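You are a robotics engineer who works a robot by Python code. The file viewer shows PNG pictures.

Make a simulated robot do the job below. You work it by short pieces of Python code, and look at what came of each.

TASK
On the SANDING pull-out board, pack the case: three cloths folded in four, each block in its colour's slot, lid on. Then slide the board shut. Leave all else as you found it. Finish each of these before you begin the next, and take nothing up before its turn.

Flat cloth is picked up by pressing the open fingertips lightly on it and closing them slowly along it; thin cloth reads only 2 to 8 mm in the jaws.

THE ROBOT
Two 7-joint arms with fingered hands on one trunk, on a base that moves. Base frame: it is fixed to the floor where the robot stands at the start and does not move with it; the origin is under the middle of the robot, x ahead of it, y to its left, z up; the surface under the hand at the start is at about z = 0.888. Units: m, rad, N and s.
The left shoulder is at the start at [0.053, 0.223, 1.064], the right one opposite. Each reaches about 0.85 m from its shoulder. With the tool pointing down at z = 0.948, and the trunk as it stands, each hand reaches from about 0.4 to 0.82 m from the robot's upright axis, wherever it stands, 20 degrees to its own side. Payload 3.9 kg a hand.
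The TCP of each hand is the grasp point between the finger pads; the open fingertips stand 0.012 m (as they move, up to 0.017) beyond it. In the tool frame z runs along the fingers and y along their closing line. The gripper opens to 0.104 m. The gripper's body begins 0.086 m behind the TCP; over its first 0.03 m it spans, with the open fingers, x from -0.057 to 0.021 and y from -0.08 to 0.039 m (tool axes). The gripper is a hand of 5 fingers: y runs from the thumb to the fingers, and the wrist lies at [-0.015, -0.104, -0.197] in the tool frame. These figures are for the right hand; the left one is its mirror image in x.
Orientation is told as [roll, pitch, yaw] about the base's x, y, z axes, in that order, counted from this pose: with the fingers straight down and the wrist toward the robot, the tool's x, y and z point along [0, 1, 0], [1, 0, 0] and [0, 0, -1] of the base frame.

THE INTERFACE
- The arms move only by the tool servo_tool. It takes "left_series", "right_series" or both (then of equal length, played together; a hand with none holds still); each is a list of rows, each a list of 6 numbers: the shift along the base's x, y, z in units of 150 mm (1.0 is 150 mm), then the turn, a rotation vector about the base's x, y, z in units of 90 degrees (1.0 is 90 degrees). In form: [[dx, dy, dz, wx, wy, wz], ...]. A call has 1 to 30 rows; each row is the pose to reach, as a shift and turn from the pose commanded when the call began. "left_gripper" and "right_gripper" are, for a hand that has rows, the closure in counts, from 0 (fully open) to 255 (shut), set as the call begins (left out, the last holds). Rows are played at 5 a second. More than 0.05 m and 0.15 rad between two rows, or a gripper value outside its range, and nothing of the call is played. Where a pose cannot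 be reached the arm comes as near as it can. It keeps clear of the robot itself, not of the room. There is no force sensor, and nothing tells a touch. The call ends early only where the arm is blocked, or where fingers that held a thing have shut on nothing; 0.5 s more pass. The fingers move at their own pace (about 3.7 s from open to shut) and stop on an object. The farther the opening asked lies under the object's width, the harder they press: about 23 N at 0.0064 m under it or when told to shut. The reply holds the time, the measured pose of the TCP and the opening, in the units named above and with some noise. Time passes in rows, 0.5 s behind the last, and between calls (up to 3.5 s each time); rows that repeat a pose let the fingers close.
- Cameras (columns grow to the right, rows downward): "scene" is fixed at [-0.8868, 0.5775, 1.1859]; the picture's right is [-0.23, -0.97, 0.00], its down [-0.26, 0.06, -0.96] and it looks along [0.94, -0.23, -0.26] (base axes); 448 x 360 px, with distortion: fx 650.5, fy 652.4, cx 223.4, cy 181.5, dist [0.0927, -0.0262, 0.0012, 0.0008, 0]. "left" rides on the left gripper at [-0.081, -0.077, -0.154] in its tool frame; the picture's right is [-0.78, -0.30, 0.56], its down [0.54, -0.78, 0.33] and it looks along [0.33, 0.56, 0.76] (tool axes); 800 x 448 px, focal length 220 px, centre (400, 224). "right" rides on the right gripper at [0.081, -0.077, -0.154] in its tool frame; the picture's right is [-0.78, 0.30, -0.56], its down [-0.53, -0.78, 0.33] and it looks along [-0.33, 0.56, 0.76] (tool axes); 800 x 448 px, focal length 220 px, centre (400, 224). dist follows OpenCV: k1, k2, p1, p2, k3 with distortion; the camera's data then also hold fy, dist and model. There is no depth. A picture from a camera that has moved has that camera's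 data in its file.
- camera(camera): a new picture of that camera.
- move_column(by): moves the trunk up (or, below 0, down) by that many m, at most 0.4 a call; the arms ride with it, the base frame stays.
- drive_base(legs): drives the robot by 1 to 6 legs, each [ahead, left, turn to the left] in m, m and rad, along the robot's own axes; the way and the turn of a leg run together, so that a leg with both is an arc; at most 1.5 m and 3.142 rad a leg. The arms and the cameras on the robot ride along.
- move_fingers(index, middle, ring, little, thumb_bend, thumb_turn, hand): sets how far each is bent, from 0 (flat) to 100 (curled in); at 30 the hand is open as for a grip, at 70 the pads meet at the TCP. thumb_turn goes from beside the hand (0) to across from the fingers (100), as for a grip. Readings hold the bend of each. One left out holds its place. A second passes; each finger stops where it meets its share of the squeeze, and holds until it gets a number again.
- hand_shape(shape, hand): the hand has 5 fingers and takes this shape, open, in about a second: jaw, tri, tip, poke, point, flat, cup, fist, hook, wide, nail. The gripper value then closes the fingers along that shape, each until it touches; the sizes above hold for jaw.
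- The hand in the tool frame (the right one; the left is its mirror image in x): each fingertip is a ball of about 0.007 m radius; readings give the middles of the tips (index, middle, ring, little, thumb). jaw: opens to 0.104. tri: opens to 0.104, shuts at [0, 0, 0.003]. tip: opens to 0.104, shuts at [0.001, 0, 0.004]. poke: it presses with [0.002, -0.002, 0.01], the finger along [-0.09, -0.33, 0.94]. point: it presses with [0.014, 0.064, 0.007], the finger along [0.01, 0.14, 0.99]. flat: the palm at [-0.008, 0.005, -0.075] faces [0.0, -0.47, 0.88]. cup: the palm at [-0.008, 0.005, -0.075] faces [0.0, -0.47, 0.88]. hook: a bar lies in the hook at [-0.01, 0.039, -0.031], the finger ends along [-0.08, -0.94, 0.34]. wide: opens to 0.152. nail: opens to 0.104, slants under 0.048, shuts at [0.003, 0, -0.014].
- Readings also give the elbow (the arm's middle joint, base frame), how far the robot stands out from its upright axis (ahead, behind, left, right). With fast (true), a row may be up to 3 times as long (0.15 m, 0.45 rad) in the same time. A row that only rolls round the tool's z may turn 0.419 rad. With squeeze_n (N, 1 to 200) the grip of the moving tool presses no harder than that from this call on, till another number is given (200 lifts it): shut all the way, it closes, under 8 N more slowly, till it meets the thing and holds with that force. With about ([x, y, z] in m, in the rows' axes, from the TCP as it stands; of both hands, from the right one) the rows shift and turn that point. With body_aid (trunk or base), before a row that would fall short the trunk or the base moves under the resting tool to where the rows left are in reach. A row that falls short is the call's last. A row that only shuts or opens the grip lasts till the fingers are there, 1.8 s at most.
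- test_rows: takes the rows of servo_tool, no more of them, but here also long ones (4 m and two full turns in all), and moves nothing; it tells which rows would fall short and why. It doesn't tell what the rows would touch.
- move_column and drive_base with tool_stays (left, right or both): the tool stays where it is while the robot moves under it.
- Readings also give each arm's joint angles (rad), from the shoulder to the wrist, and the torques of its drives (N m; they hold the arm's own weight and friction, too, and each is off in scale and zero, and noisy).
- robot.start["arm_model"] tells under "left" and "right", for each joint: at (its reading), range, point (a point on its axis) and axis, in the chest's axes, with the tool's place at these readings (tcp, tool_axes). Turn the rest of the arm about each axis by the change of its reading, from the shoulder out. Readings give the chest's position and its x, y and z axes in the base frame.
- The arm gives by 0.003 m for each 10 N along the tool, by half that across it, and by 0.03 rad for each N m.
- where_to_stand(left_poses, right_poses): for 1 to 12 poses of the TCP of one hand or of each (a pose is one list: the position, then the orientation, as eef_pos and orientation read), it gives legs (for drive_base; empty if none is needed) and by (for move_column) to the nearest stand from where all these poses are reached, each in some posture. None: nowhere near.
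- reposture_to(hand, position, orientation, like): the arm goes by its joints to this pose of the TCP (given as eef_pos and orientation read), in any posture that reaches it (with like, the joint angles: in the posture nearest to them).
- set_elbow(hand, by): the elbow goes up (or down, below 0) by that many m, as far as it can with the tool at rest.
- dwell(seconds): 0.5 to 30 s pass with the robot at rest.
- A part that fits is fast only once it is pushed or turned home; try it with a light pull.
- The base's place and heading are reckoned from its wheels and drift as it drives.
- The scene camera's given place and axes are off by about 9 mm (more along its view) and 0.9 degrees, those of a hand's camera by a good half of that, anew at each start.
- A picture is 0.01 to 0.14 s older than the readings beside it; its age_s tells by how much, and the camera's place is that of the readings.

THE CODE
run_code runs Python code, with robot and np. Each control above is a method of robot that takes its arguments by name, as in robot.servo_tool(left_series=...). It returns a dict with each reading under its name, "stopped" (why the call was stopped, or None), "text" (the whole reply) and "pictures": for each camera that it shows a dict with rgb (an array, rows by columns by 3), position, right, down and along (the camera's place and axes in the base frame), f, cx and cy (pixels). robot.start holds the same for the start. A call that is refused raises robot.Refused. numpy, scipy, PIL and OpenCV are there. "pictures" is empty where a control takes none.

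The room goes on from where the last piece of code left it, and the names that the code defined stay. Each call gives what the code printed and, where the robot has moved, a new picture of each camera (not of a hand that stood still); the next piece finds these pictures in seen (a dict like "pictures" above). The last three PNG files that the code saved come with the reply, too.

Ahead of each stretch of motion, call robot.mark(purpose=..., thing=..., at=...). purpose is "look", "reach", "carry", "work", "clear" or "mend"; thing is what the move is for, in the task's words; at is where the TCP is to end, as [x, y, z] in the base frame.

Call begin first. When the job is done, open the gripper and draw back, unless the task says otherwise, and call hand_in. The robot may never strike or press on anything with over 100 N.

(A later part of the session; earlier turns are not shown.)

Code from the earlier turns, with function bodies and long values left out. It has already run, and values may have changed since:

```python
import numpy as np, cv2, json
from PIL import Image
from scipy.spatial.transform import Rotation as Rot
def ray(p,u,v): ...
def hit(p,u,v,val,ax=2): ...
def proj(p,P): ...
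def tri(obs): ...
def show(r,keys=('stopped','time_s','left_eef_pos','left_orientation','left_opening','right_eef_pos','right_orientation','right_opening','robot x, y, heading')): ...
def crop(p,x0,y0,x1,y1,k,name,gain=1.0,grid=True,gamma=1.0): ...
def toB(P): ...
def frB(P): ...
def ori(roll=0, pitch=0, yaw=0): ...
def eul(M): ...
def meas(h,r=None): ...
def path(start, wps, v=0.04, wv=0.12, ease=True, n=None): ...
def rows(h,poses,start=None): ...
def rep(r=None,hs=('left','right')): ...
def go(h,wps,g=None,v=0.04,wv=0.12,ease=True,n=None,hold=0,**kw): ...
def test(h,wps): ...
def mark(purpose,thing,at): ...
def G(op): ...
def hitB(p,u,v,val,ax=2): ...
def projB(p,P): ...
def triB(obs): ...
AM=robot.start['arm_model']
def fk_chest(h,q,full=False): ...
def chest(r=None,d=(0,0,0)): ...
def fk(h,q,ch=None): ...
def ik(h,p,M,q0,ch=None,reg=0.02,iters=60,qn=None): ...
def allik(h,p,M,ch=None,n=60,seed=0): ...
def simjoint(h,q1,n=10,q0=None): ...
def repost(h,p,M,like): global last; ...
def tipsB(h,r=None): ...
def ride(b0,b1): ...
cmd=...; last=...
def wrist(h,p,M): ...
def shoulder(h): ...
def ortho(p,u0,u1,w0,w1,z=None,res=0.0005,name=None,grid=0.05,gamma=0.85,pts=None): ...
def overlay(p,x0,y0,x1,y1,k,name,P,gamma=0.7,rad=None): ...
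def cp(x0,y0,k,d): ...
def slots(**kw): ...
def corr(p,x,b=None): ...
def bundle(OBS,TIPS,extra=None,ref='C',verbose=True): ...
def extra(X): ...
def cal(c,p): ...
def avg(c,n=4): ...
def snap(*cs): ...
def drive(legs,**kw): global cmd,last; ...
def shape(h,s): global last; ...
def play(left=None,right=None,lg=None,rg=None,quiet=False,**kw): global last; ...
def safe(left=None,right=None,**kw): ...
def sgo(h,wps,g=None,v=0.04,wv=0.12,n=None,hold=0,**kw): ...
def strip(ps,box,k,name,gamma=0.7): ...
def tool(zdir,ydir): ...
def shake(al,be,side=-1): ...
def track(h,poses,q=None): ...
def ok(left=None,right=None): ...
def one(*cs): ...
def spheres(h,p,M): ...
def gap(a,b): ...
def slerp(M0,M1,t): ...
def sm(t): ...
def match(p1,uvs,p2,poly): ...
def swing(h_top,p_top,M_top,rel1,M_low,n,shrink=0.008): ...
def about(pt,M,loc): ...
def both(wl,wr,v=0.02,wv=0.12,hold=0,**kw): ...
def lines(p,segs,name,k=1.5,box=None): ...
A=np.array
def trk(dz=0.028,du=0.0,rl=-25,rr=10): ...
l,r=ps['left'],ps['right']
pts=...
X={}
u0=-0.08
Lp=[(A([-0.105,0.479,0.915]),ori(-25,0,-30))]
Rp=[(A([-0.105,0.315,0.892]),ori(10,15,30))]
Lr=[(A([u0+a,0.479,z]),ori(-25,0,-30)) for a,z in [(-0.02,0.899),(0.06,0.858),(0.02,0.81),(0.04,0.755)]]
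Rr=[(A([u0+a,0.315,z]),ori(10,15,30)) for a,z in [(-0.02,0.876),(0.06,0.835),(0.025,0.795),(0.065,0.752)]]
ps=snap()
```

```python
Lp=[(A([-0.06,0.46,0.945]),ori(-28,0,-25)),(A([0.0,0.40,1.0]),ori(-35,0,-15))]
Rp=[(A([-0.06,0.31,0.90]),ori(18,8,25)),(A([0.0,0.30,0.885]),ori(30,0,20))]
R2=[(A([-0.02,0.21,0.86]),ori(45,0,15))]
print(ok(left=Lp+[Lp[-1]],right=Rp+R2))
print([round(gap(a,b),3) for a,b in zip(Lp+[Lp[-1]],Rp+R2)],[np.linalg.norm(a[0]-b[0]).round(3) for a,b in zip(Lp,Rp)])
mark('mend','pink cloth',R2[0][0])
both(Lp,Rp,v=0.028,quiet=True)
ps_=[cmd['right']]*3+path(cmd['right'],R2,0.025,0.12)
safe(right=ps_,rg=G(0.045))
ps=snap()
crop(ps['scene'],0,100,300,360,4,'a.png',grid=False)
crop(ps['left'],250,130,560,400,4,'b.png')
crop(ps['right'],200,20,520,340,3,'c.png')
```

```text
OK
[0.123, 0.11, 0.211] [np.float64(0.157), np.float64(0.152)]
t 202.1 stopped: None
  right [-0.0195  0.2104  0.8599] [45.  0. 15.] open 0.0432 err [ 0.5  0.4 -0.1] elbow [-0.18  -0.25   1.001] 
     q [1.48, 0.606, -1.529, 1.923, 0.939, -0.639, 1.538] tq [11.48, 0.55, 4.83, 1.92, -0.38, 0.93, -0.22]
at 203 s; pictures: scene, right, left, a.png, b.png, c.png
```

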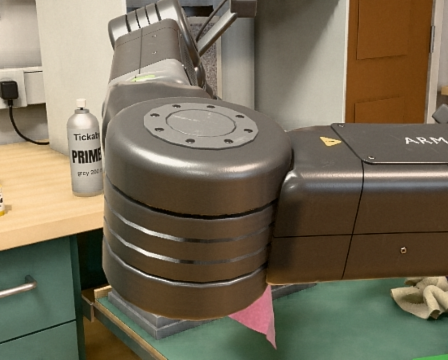

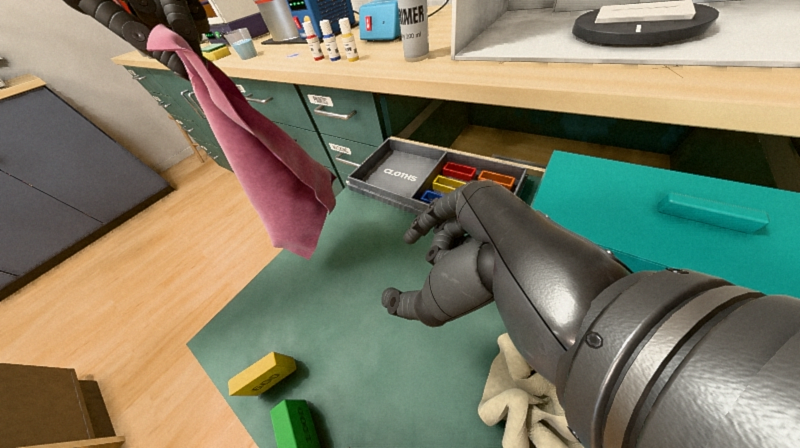

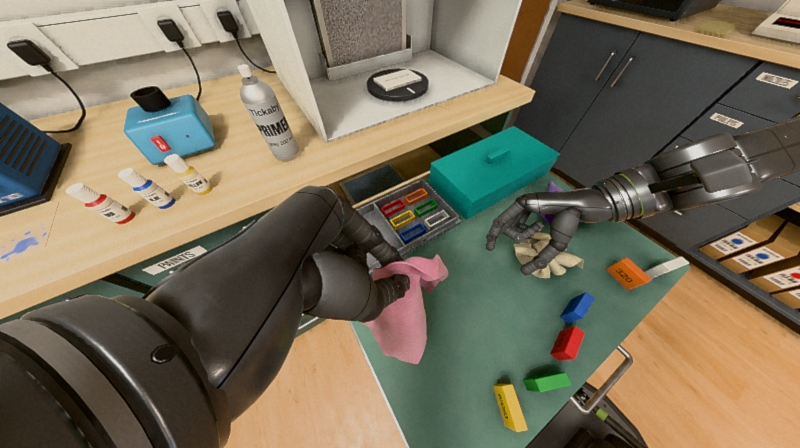

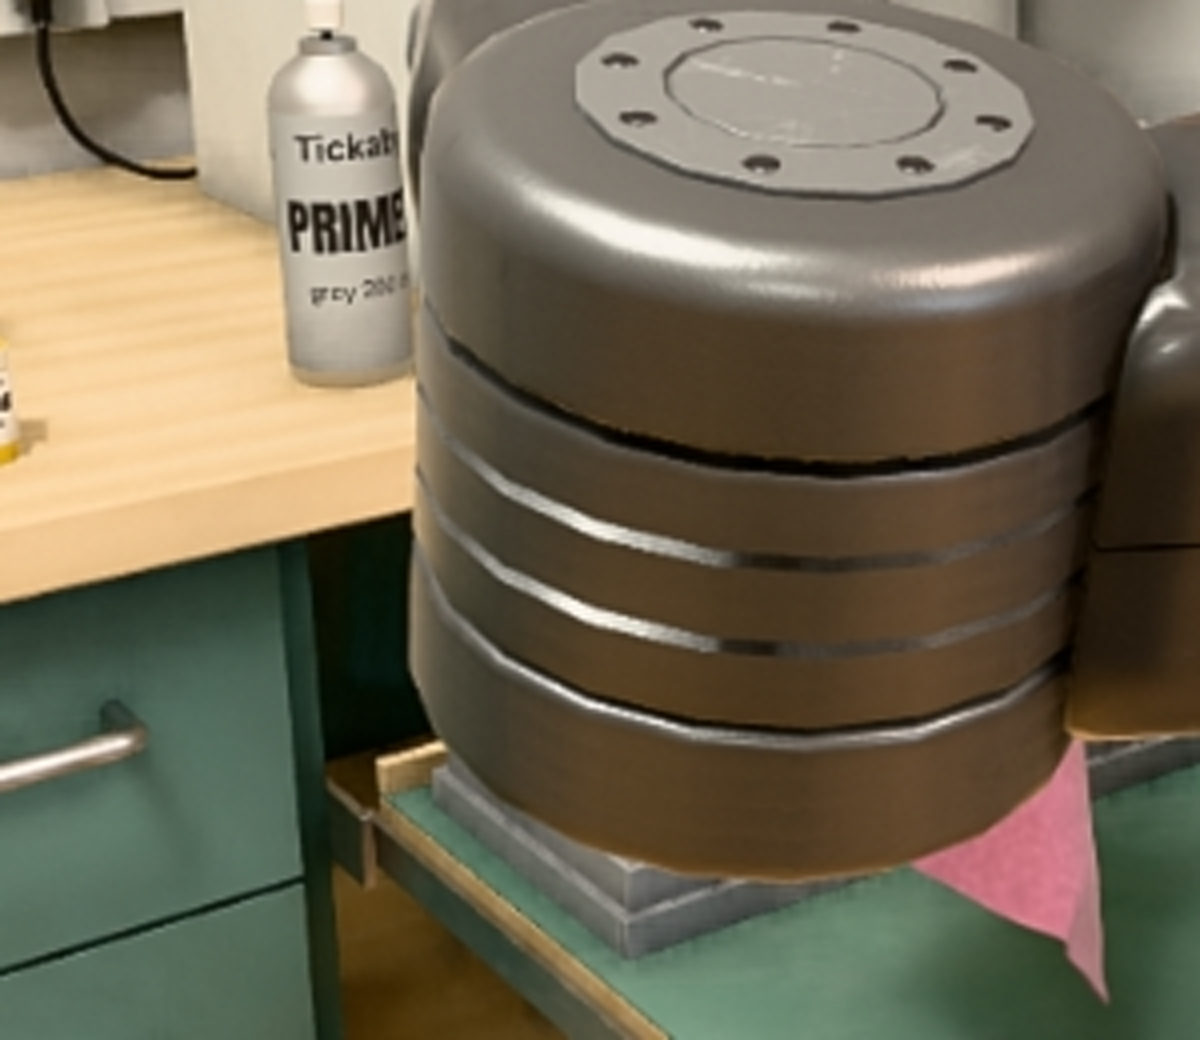

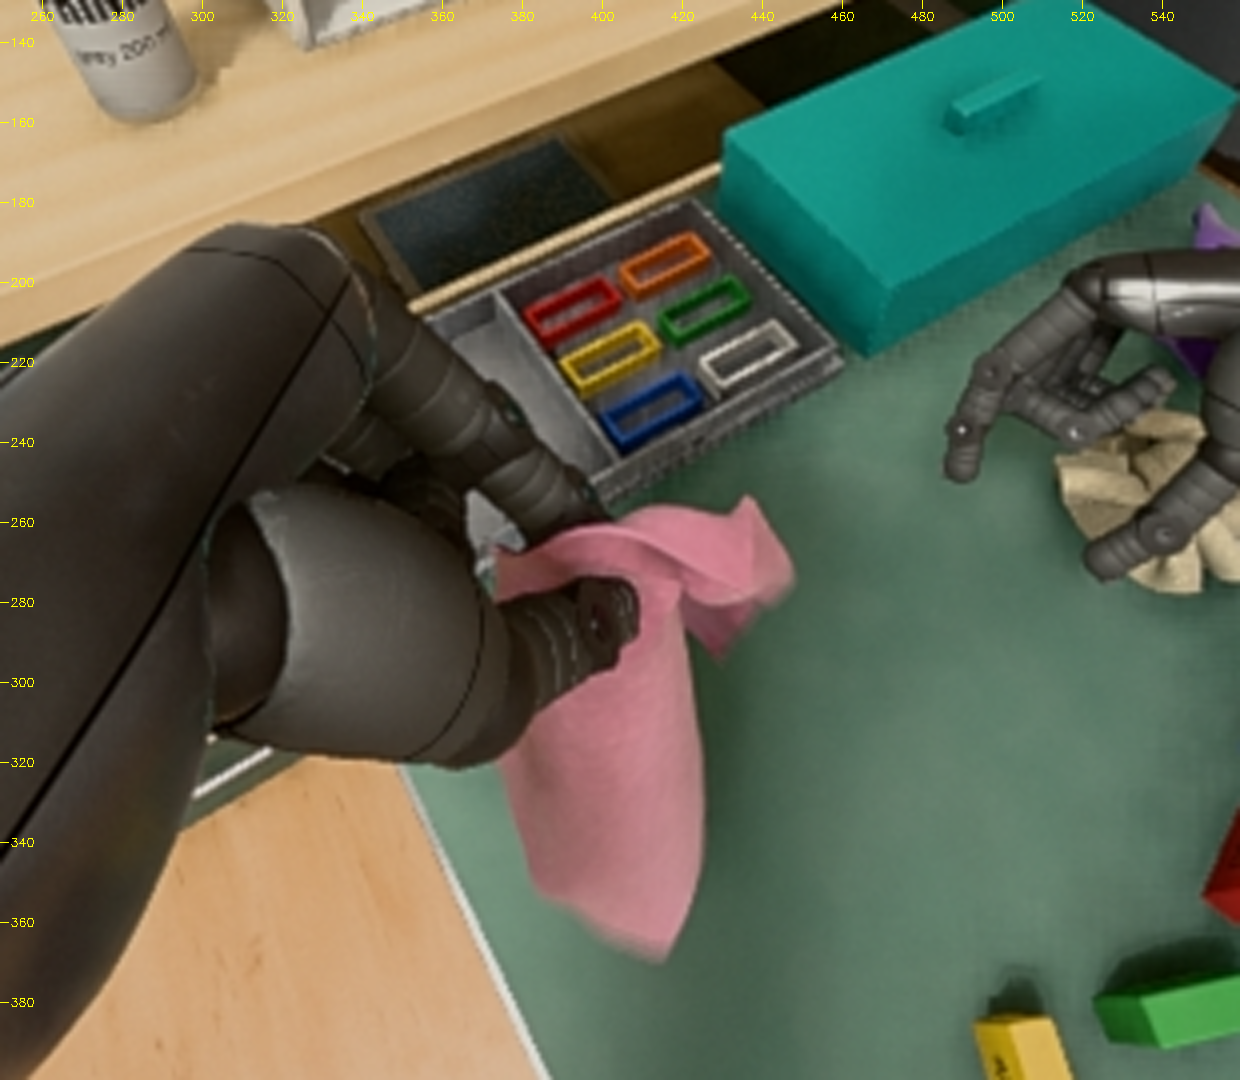

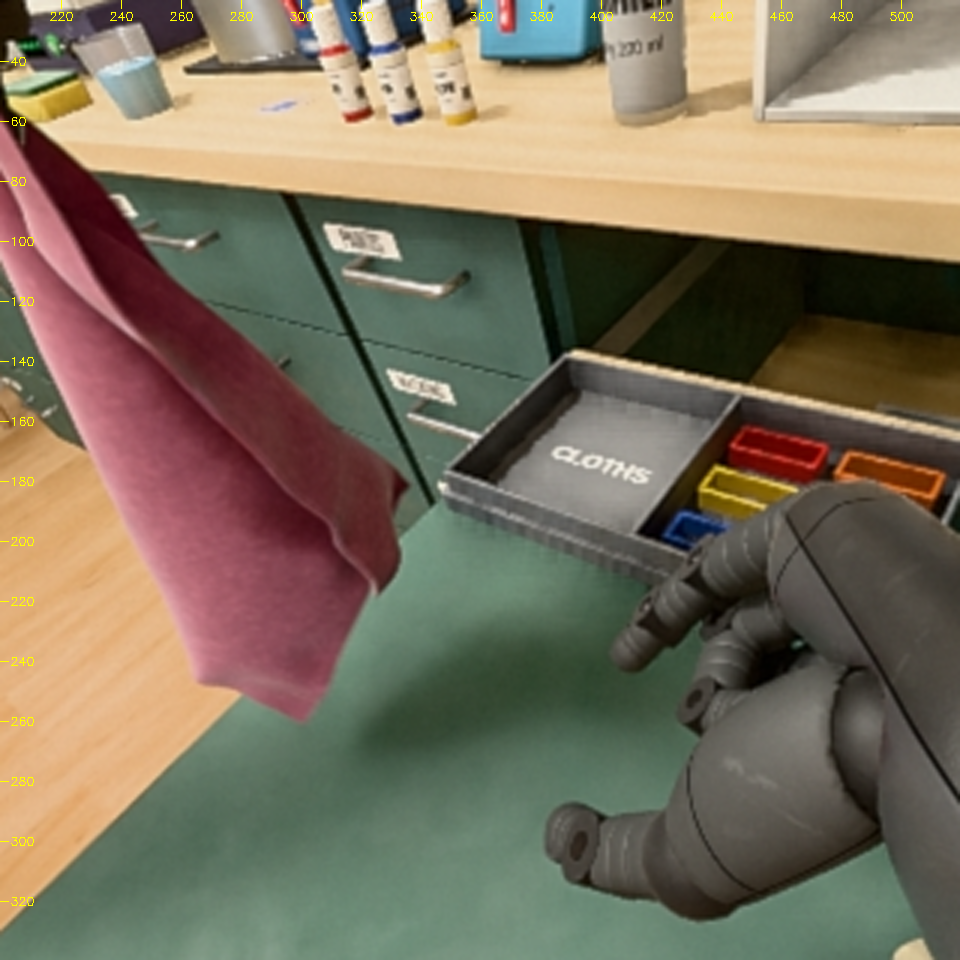

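```python
ps=one()
crop(ps['scene'],200,260,320,360,8,'a.png')
crop(ps['left'],350,235,470,385,7,'b.png')
crop(ps['right'],130,0,370,290,4,'c.png',gamma=0.7)
```

```text
at 206 s; pictures: a.png, b.png, c.png
```

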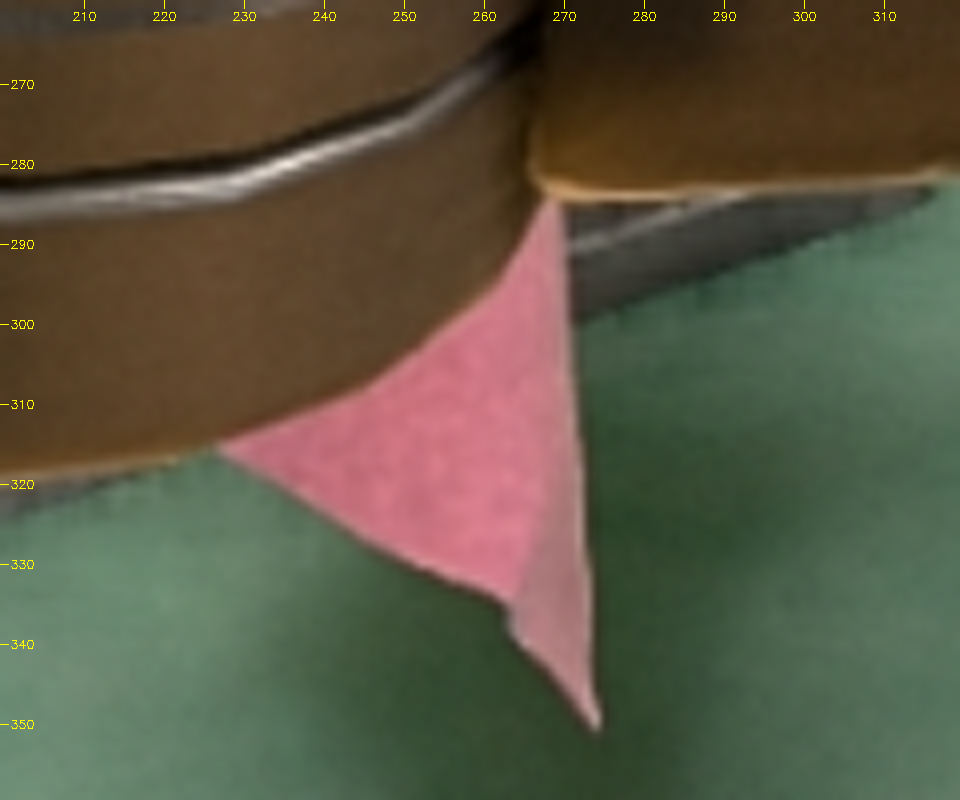

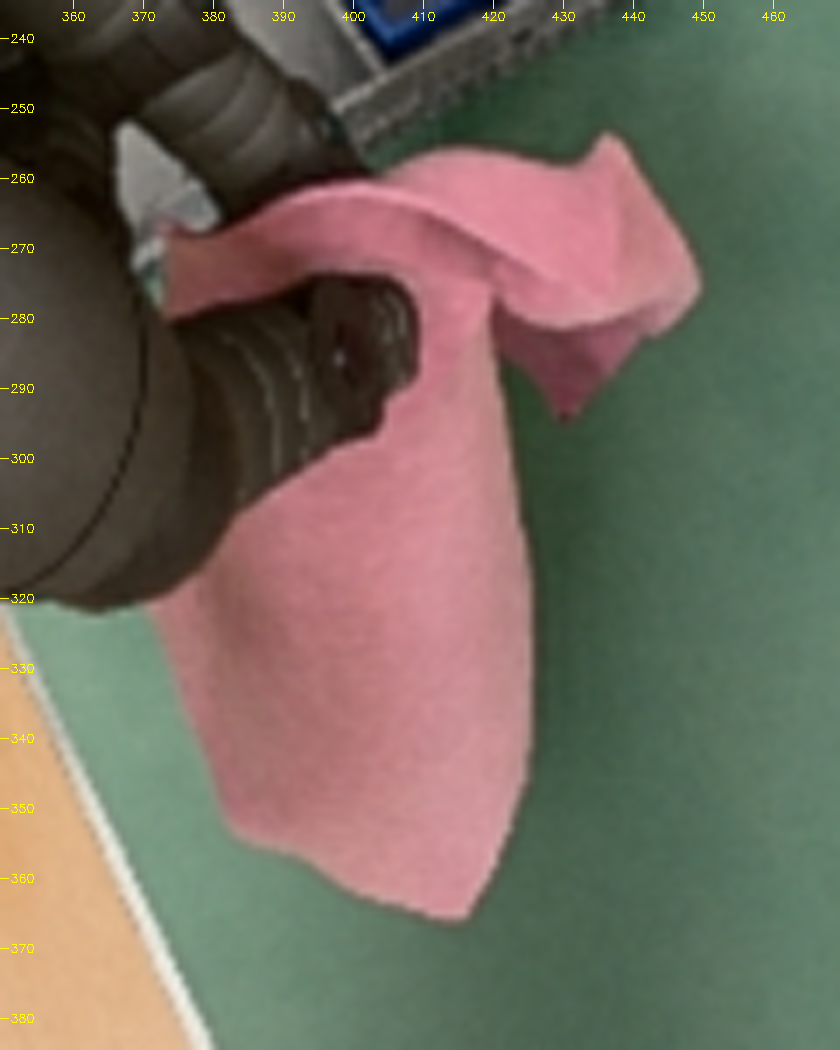

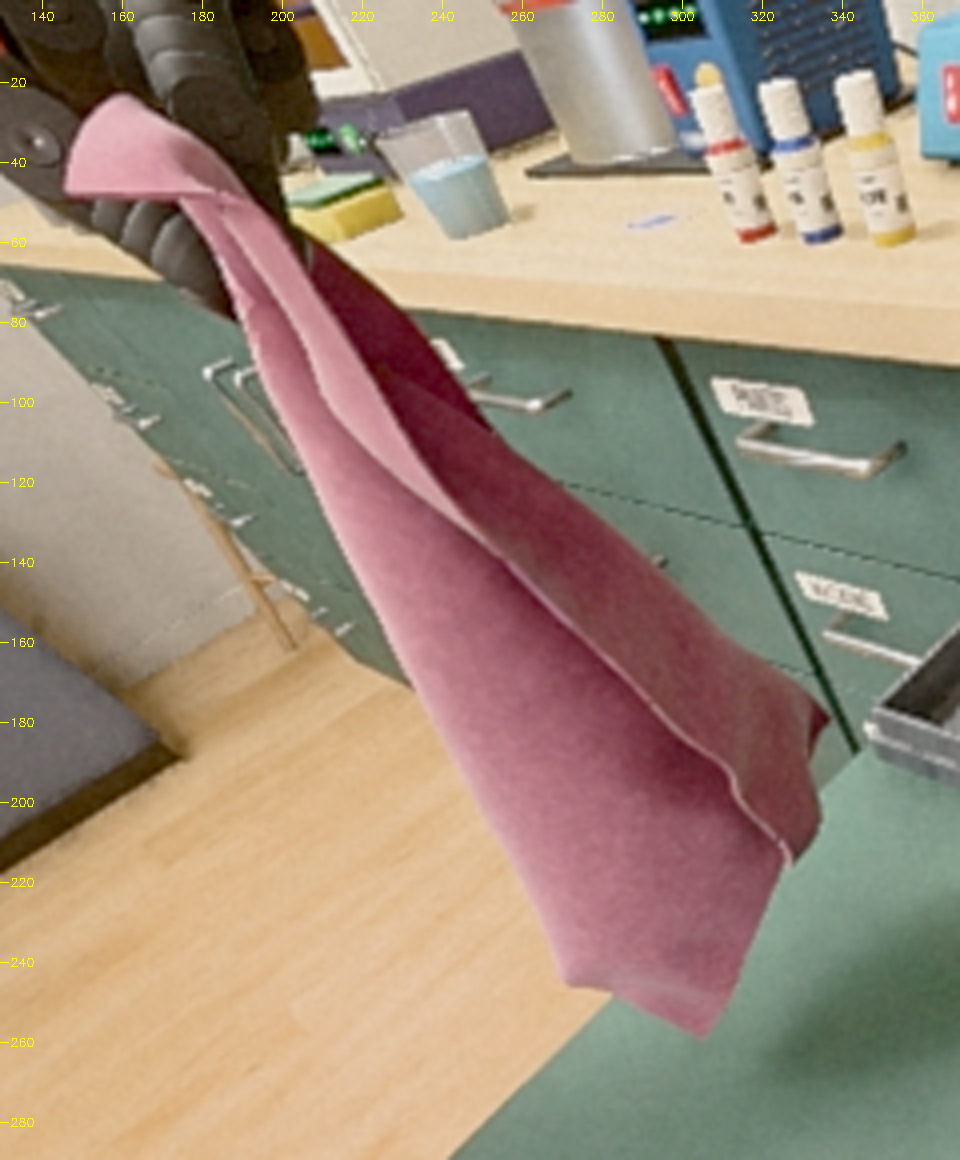

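```python
l,r,s=ps['left'],ps['right'],ps['scene']
gl=meas('left')[0] if 'left_eef_pos' in last else cmd['left'][0]
for k,ob in {'C':[(l,430,294.5),(r,306,259),(s,274,351)],'B1':[(l,441,283),(r,327,215)],'B2':[(l,449,275),(r,327,215)],'B3':[(l,449,275),(r,335,203)],'far':[(l,436,254),(r,337,179)],'near':[(l,415,365),(r,271,245)],'near2':[(l,415,365),(r,271,245),(s,262,335)],'e1':[(l,436,280),(r,312,192)],'e2':[(l,425,280),(r,245,125)]}.items():
    X,e=triB(ob);print(k,X.round(4),e,np.linalg.norm(X-gl).round(3))
crop(r,280,150,360,270,9,'a.png',gamma=0.7)
crop(l,400,240,460,305,14,'b.png',gamma=1.2)
```

```text
C [-0.0199  0.3549  0.7723] [27.2 23.4 19.9] 0.233
B1 [0.0011 0.326  0.852 ] [3.5 4.2] 0.166
B2 [-0.0013  0.3137  0.8644] [5.6 7.2] 0.161
B3 [0.0058 0.3131 0.868 ] [0. 0.] 0.158
far [0.0304 0.3183 0.8867] [4.1 5.3] 0.143
near [-0.0586  0.4127  0.8025] [0.5 0.5] 0.207
near2 [-0.0592  0.4117  0.803 ] [1.2 0.3 1.5] 0.206
e1 [0.004  0.3383 0.8796] [2.3 2.7] 0.135
e2 [-0.0043  0.3715  0.9533] [0.3 0.3] 0.055
at 206 s; pictures: a.png, b.png
```

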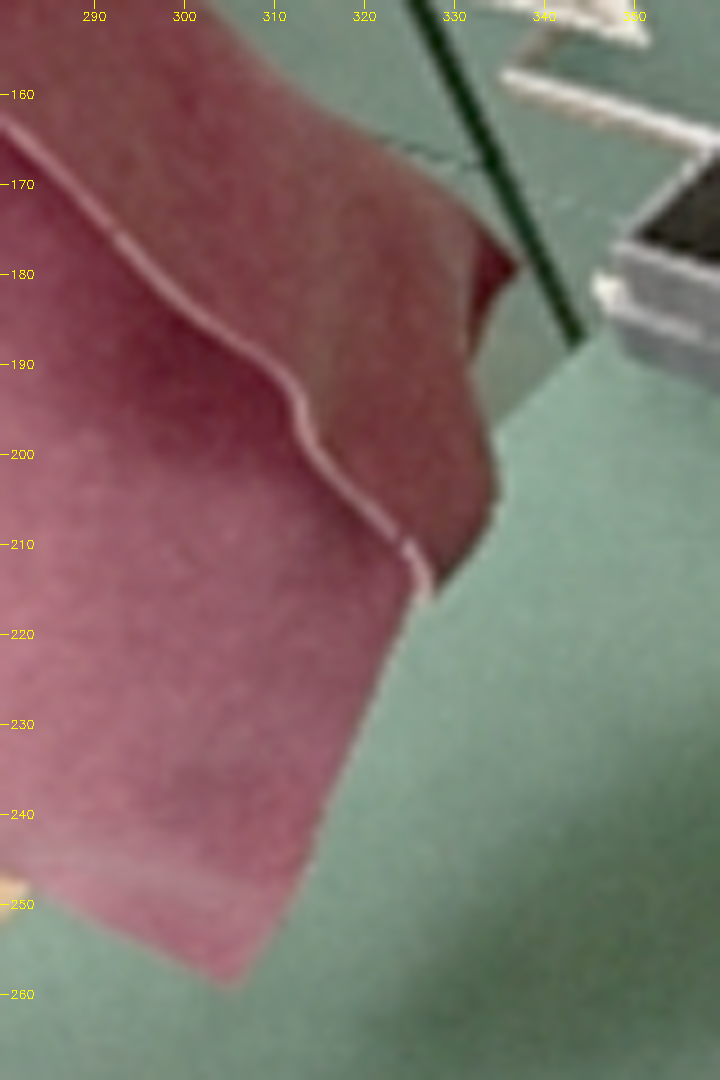

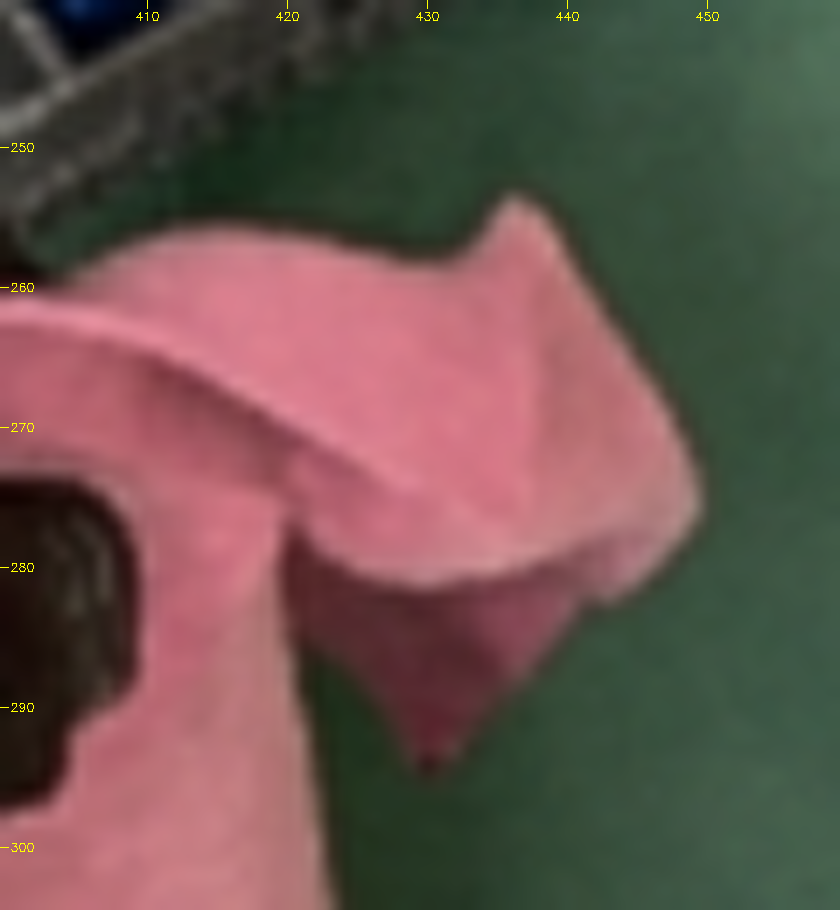

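```python
for k,ob in {'C':[(r,306,259),(s,274,351)],'B':[(l,430,294.5),(r,327,215)],'B4':[(l,443,282.5),(r,327,215)],'B5':[(l,430,294.5),(r,313,195)]}.items():
    X,e=triB(ob);print(k,X.round(4),e,np.linalg.norm(X-gl).round(3),projB(l,X).round(0))
def epi(pa,pts,pb,x0,y0,x1,y1,k,name,zs=np.arange(0.76,1.0,0.01),gamma=0.8):
    crop(pb,x0,y0,x1,y1,k,name,gamma=gamma);c=np.array(Image.open(name))
    cols=[(255,255,0),(0,255,255),(0,0,255),(255,255,255),(0,255,0),(255,128,0)]
    for j,(u,v) in enumerate(pts):
        for z in zs:
            X=hitB(pa,u,v,z,2);a,b=projB(pb,X)[0];q=(int((a-x0+.5)*k),int((b-y0+.5)*k))
            cv2.circle(c,q,2,cols[j%6],-1)
            if round(z*100)%2==0: cv2.putText(c,'%d'%round(z*100),(q[0]+3,q[1]-3),0,0.35,cols[j%6],1)
    Image.fromarray(c).save(name)
epi(l,[(430,294.5),(443,282.5),(449,275),(436,254),(383,353)],r,240,130,380,280,7,'a.png')
```

```text
C [-0.0454  0.3811  0.7653] [0.6 0.7] 0.24 [[426. 346.]]
B [0.0042 0.344  0.834 ] [0.2 0.3] 0.175 [[430. 295.]]
B4 [-0.0001  0.3237  0.8541] [3.3 4.1] 0.165 [[444. 286.]]
B5 [0.0019 0.3513 0.8648] [2.7 3.1] 0.144 [[429. 292.]]
at 206 s; pictures: a.png
```

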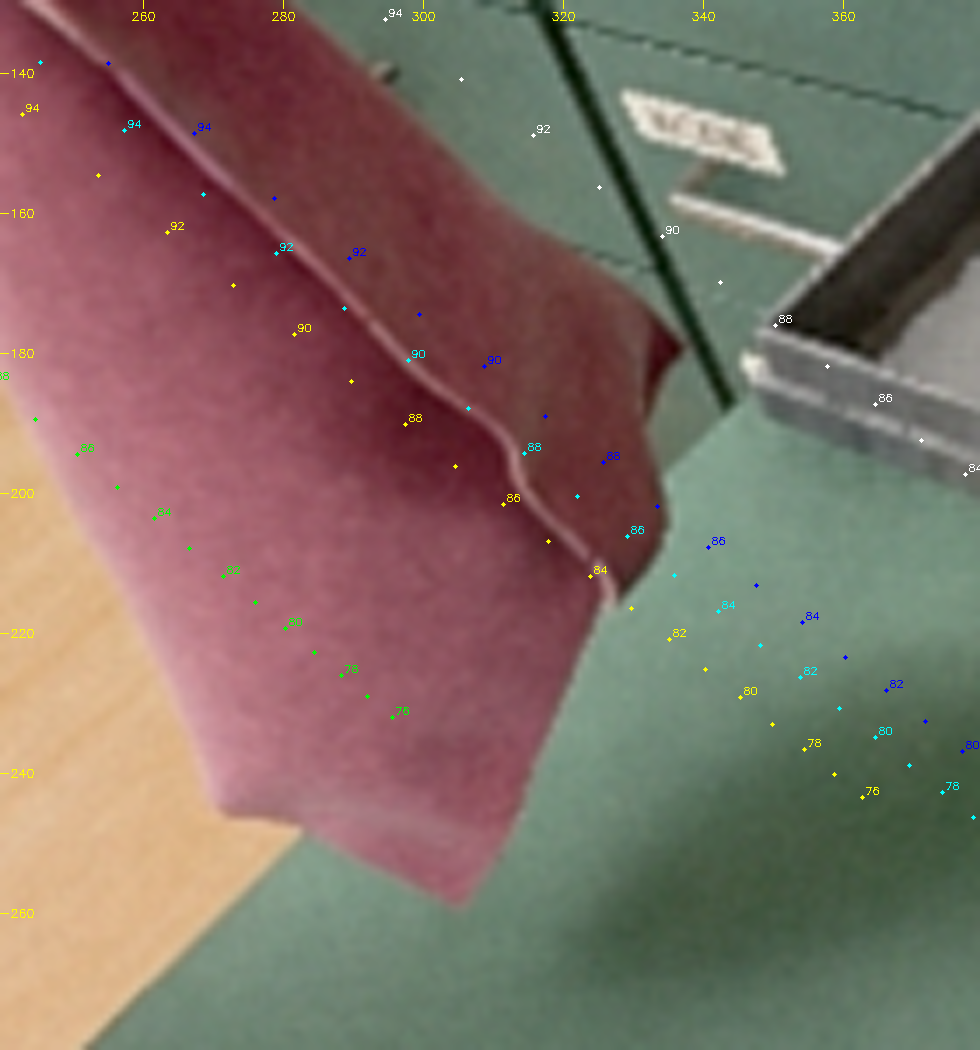

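```python
def Rz(d): return Rot.from_euler('z',d,degrees=True).as_matrix()
gl,Ml=cmd['left'];Brel=A([0.004,0.344,0.834])-gl
qR=np.array(last['right_joint angles']);qL=np.array(robot.start['left_joint angles']) if 'left_joint angles' not in last else np.array(last['left_joint angles'])
print(qL.round(2))
lo,hi=np.array(AM['right']['range']).T;print(lo,hi)
for (lu,lw,lz) in [(0.03,0.32,1.0),(0.05,0.25,1.0),(0.03,0.32,1.04)]:
  for dy in (0,25,50):
    pl=A([lu,lw,lz]);M=Rz(dy)@Ml;q,e=track('left',path(cmd['left'],[(pl,M)],n=6),qL.copy())
    Bp=pl+Rz(dy)@Brel+A([0,0,0.012]);out=[]
    for da,be in [(0,15),(0,30),(15,15),(15,30)]:
        Mr=shake(dy+da,be);q2,e2=track('right',path(cmd['right'],[(Bp,Mr)],n=8),qR.copy())
        out.append((dy+da,be,e2,round(min((q2-lo).min(),(hi-q2).min()),2),round(gap((pl,M),(Bp,Mr)),2)))
    print((lu,lw,lz),dy,e,[tuple(map(float,o)) for o in out])
```

```text
[ 1.9   1.28 -1.51  1.78  2.02 -1.    0.4 ]
[-1.1519 -0.4014 -2.5656  0.0349 -2.8623 -2.0071 -3.002 ] [2.9671 2.5656 2.5656 2.5133 2.8623 2.0071 3.002 ]
(0.03, 0.32, 1.0) 0 0.0001 [(0.0, 15.0, 0.0289, 0.03, 0.08), (0.0, 30.0, 0.0464, 0.03, 0.03), (15.0, 15.0, 0.0, 0.15, 0.1), (15.0, 30.0, 0.0, 0.06, 0.05)]
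(0.03, 0.32, 1.0) 25 0.0 [(25.0, 15.0, 0.0, 0.23, 0.08), (25.0, 30.0, 0.0, 0.18, 0.03), (40.0, 15.0, 0.0, 0.34, 0.1), (40.0, 30.0, 0.0, 0.39, 0.05)]
(0.03, 0.32, 1.0) 50 0.0 [(50.0, 15.0, 0.0, 0.43, 0.08), (50.0, 30.0, 0.0, 0.44, 0.03), (65.0, 15.0, 0.0, 0.54, 0.1), (65.0, 30.0, 0.0, 0.57, 0.05)]
(0.05, 0.25, 1.0) 0 0.0 [(0.0, 15.0, 0.0, 0.1, 0.08), (0.0, 30.0, 0.0, 0.05, 0.03), (15.0, 15.0, 0.0, 0.2, 0.1), (15.0, 30.0, 0.0001, 0.08, 0.05)]
(0.05, 0.25, 1.0) 25 0.0 [(25.0, 15.0, 0.0, 0.27, 0.08), (25.0, 30.0, 0.0, 0.22, 0.03), (40.0, 15.0, 0.0, 0.38, 0.1), (40.0, 30.0, 0.0, 0.46, 0.05)]
(0.05, 0.25, 1.0) 50 0.0 [(50.0, 15.0, 0.0, 0.47, 0.08), (50.0, 30.0, 0.0, 0.55, 0.03), (65.0, 15.0, 0.0, 0.69, 0.1), (65.0, 30.0, 0.0, 0.73, 0.05)]
(0.03, 0.32, 1.04) 0 0.0001 [(0.0, 15.0, 0.0359, 0.03, 0.08), (0.0, 30.0, 0.0601, 0.03, 0.03), (15.0, 15.0, 0.0, 0.08, 0.1), (15.0, 30.0, 0.0, 0.05, 0.05)]
(0.03, 0.32, 1.04) 25 0.0 [(25.0, 15.0, 0.0, 0.23, 0.08), (25.0, 30.0, 0.0, 0.11, 0.03), (40.0, 15.0, 0.0, 0.38, 0.1), (40.0, 30.0, 0.0, 0.33, 0.05)]
(0.03, 0.32, 1.04) 50 0.0 [(50.0, 15.0, 0.0, 0.44, 0.08), (50.0, 30.0, 0.0, 0.44, 0.03), (65.0, 15.0, 0.0, 0.56, 0.1), (65.0, 30.0, 0.0, 0.58, 0.05)]
at 206 s; pictures: none, as the robot has not moved
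```

```python
dy=40;pl=A([0.02,0.38,1.0]);M=Rz(dy)@Ml
Bp=pl+Rz(dy)@Brel;Mr=shake(50,20);pre=Bp+A([0,0,0.012])-0.065*Mr[:,2]
print(Bp.round(3),pre.round(3))
mark('reach','pink cloth',Bp)
both([(pl,M)],[(pre,Mr)],v=0.02,wv=0.085,hold=2)
ps=one()
l,r,s=ps['left'],ps['right'],ps['scene']
crop(ps['scene'],150,200,400,360,5,'a.png')
crop(ps['left'],350,200,500,385,6,'b.png')
crop(ps['right'],250,60,480,330,4,'c.png',gamma=0.7)
```

```text
[0.059 0.34  0.834] [0.02  0.293 0.868]
t 209.7 stopped: None
  left [0.0198 0.3792 1.0004] [-34.8   0.2  24.9] open 0.0 err [-0.2 -0.8  0.4] elbow [-0.327  0.669  1.105] 
     q [2.037, 1.232, -1.623, 2.122, 1.213, -1.082, 1.658] tq [16.41, -3.47, 8.86, -1.56, -0.44, 0.42, -0.1]
  right [0.0198 0.2931 0.8677] [ 70.1   0.  -40. ] open 0.0432 err [-0.   0.2 -0.5] elbow [-0.215 -0.077  0.838] 
     q [0.935, 0.051, -1.297, 1.812, -0.407, -1.426, 2.541] tq [9.86, -3.0, 3.1, 5.24, -1.05, 0.43, -0.21]
at 210 s; pictures: scene, right, left, a.png, b.png, c.png
```

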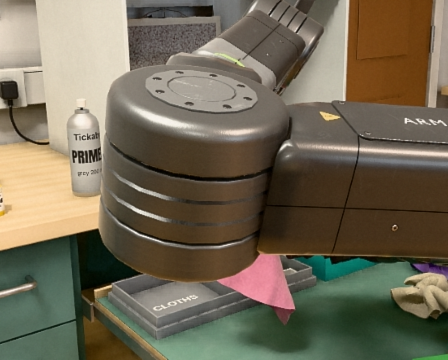

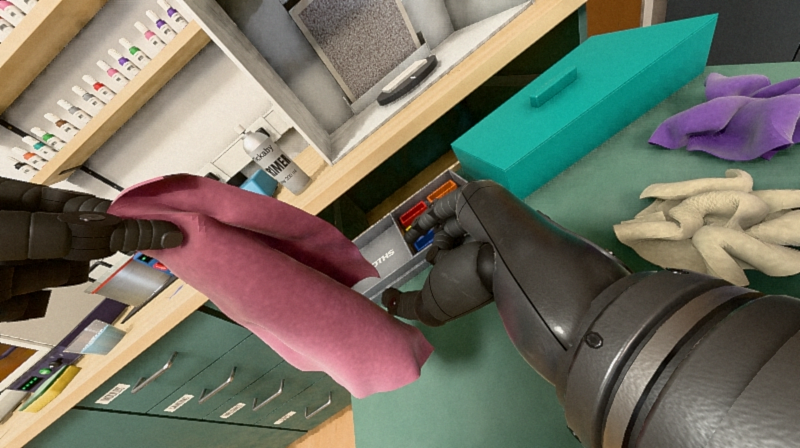

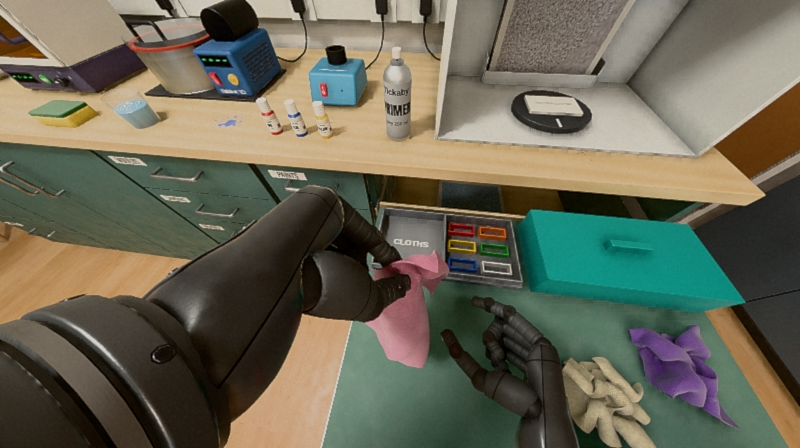

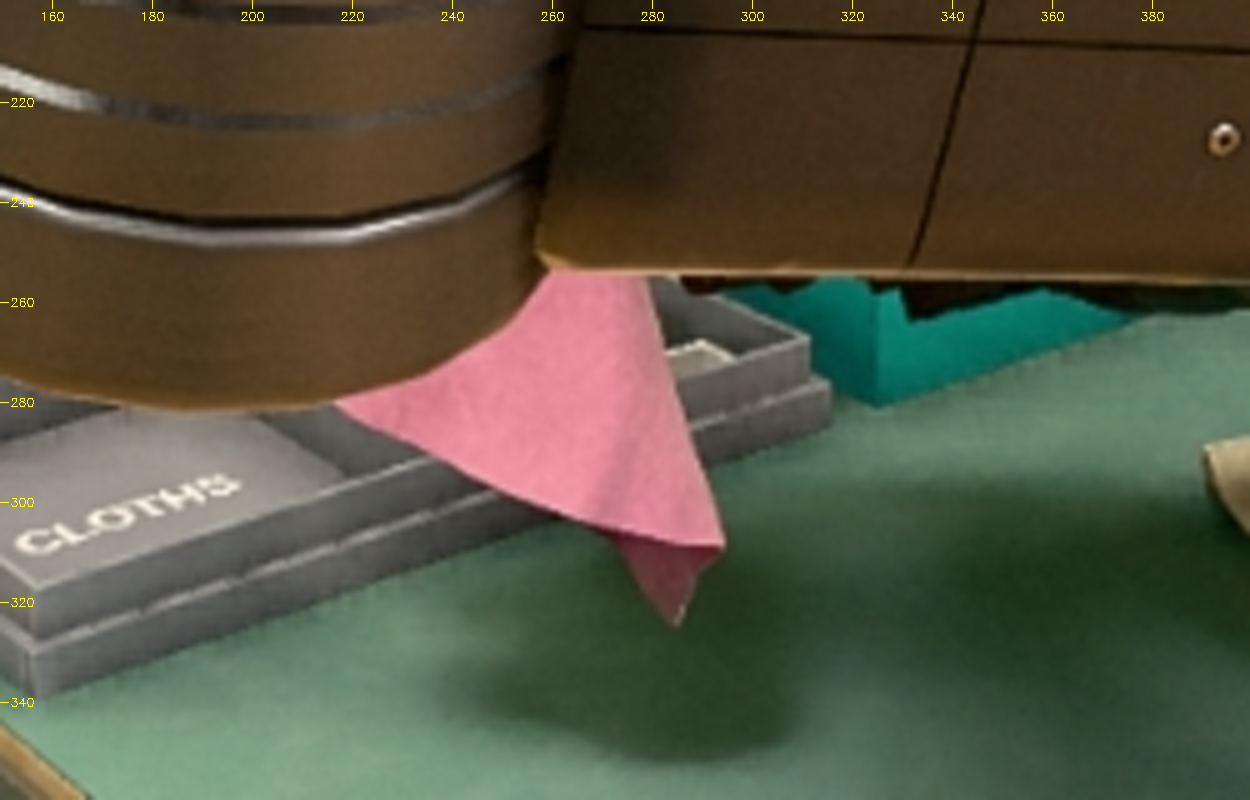

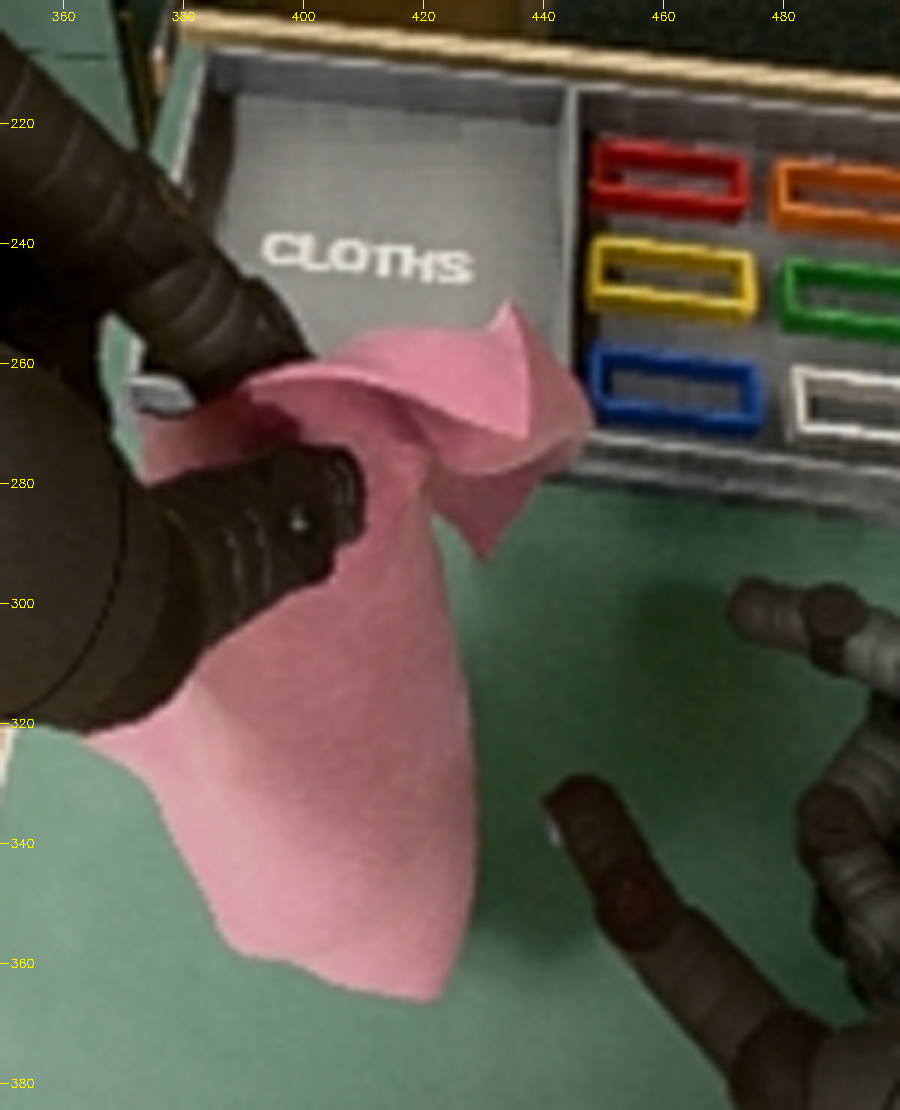

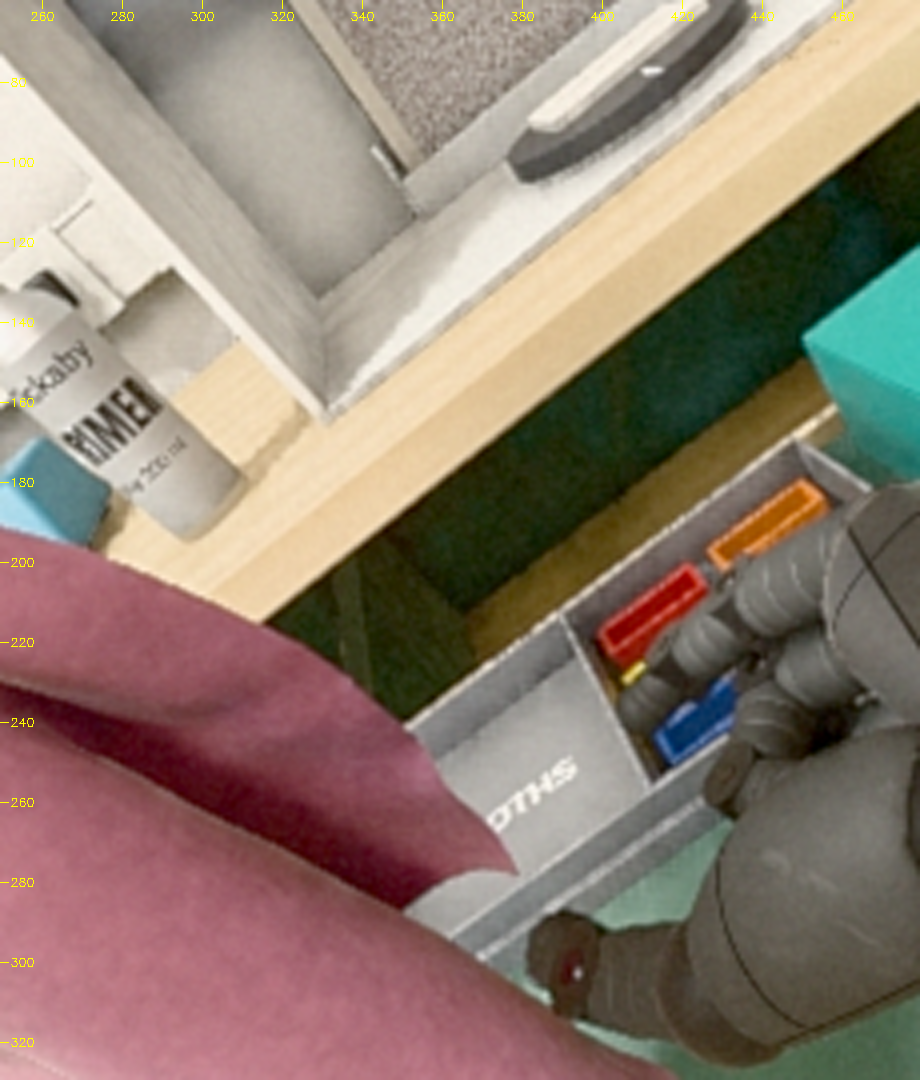

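```python
ps=one();l,r,s=ps['left'],ps['right'],ps['scene']
crop(r,290,190,420,320,8,'a.png',gamma=0.7)
epi(r,[(378,278),(365,260),(355,242),(335,225),(365,277),(352,286)],l,400,240,470,310,14,'b.png',zs=np.arange(0.80,0.96,0.01),gamma=1.0)
print(triB([(l,430,293),(r,378.5,278)]))
```

```text
(array([0.0636, 0.3392, 0.8279]), array([0.6, 0.8]))
at 212 s; pictures: a.png, b.png
```

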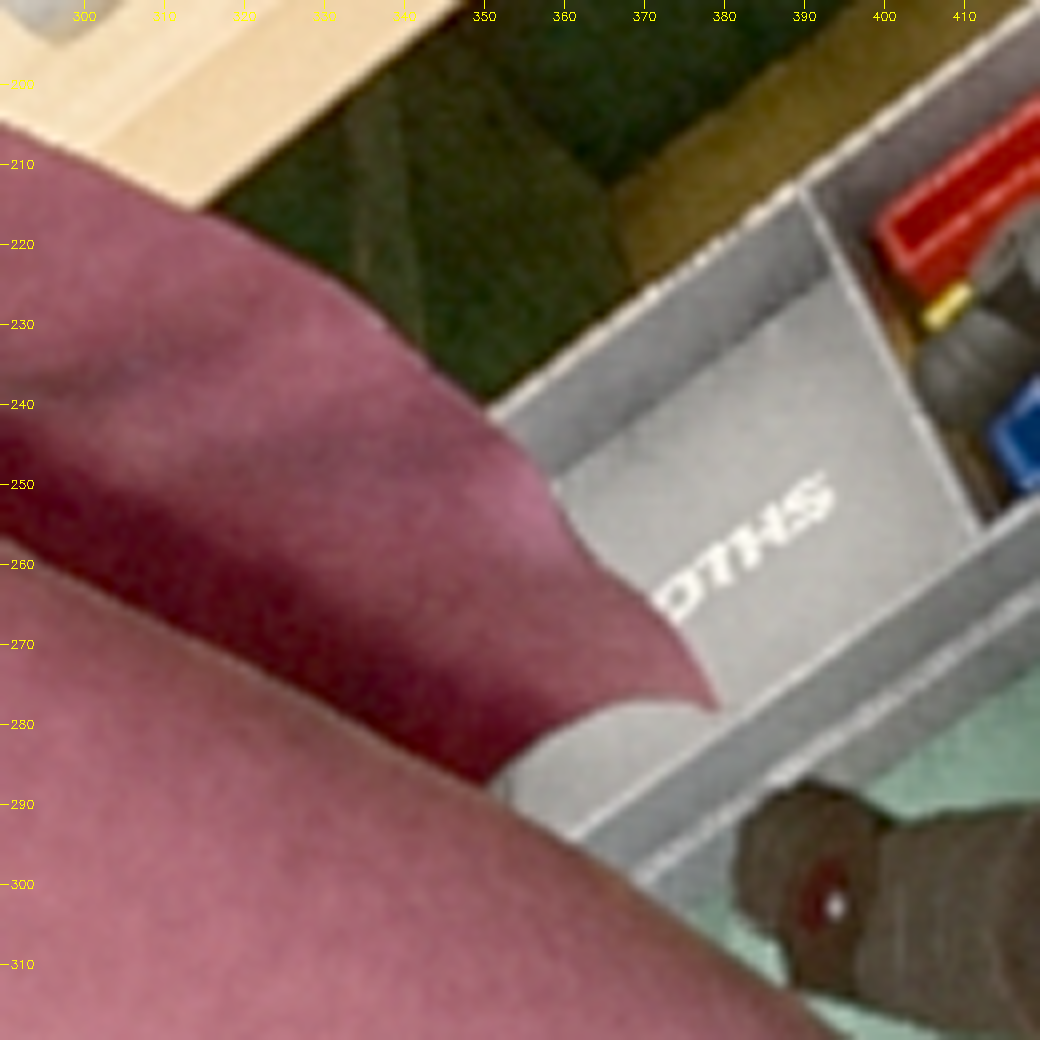

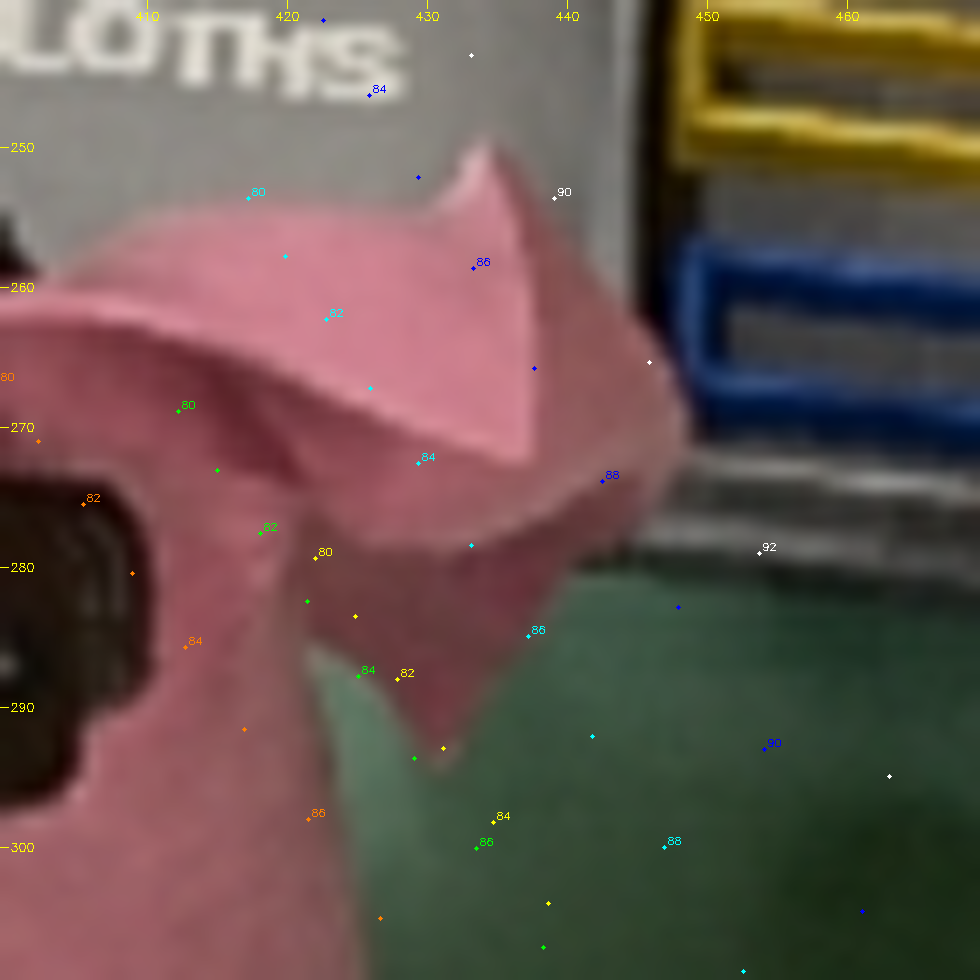

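```python
Bp,_=triB([(l,430.7,294),(r,378.8,278)])
E1=hitB(r,365,260,0.8605,2);E2=hitB(r,365,277,0.840,2);E3=hitB(r,355,242,0.882,2)
print(Bp.round(4),E1.round(4),E2.round(4),E3.round(4))
d1=(E1-Bp)/np.linalg.norm(E1-Bp);d2=(E2-Bp)/np.linalg.norm(E2-Bp);n_=np.cross(d1,d2);n_/=np.linalg.norm(n_)
print(d1.round(2),d2.round(2),n_.round(2),np.degrees(np.arccos(d1@d2)))
print('tool axes',Mr.T.round(2))
print('main lobe',triB([(l,421,366),(r,370,397)]),triB([(r,433,350),(s,284.5,325)]))
print(tipsB('right').round(3))
```

```text
[0.0617 0.3382 0.8294] [0.0648 0.3324 0.8605] [0.066  0.3487 0.84  ] [0.0716 0.3271 0.882 ]
[ 0.1  -0.18  0.98] [0.27 0.68 0.68] [-0.96  0.25  0.14] 55.151655962007545
tool axes [[ 0.22  0.26  0.94]
 [ 0.77 -0.64 -0.  ]
 [ 0.6   0.72 -0.34]]
main lobe (array([-0.0437,  0.3519,  0.8547]), array([ 8.2, 16.1])) (array([-0.0074,  0.3305,  0.7679]), array([0.9, 0.7]))
[[ 0.045  0.277  0.866]
 [-0.014  0.259  0.876]
 [-0.024  0.251  0.863]
 [-0.032  0.243  0.854]
 [-0.001  0.315  0.866]]
at 212 s; pictures: none, as the robot has not moved
```

```python
Mr=shake(63,20);tg=A([0.066,0.343,0.855])
mark('reach','pink cloth',tg)
sgo('right',[(tg-0.035*Mr[:,2],Mr),(tg,Mr)],g=G(0.036),v=0.014,wv=0.08)
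ps=one('left','right');l,r=ps['left'],ps['right']
T=tipsB('right')[[0,4]]
overlay(r,340,200,460,320,8,'a.png',T,rad=0.007)
overlay(l,390,240,480,330,11,'b.png',T,rad=0.007,gamma=0.9)
```

```text
t 213.4 stopped: None
  right [0.0665 0.3438 0.8546] [ 69.8   0.1 -27. ] open 0.0367 err [ 0.5  0.8 -0.4] elbow [-0.194 -0.069  0.863] 
     q [1.035, 0.024, -1.281, 1.56, -0.241, -1.037, 2.503] tq [11.4, -3.41, 3.39, 5.18, -1.05, 0.41, -0.15]
at 214 s; pictures: scene, right, a.png, b.png
```

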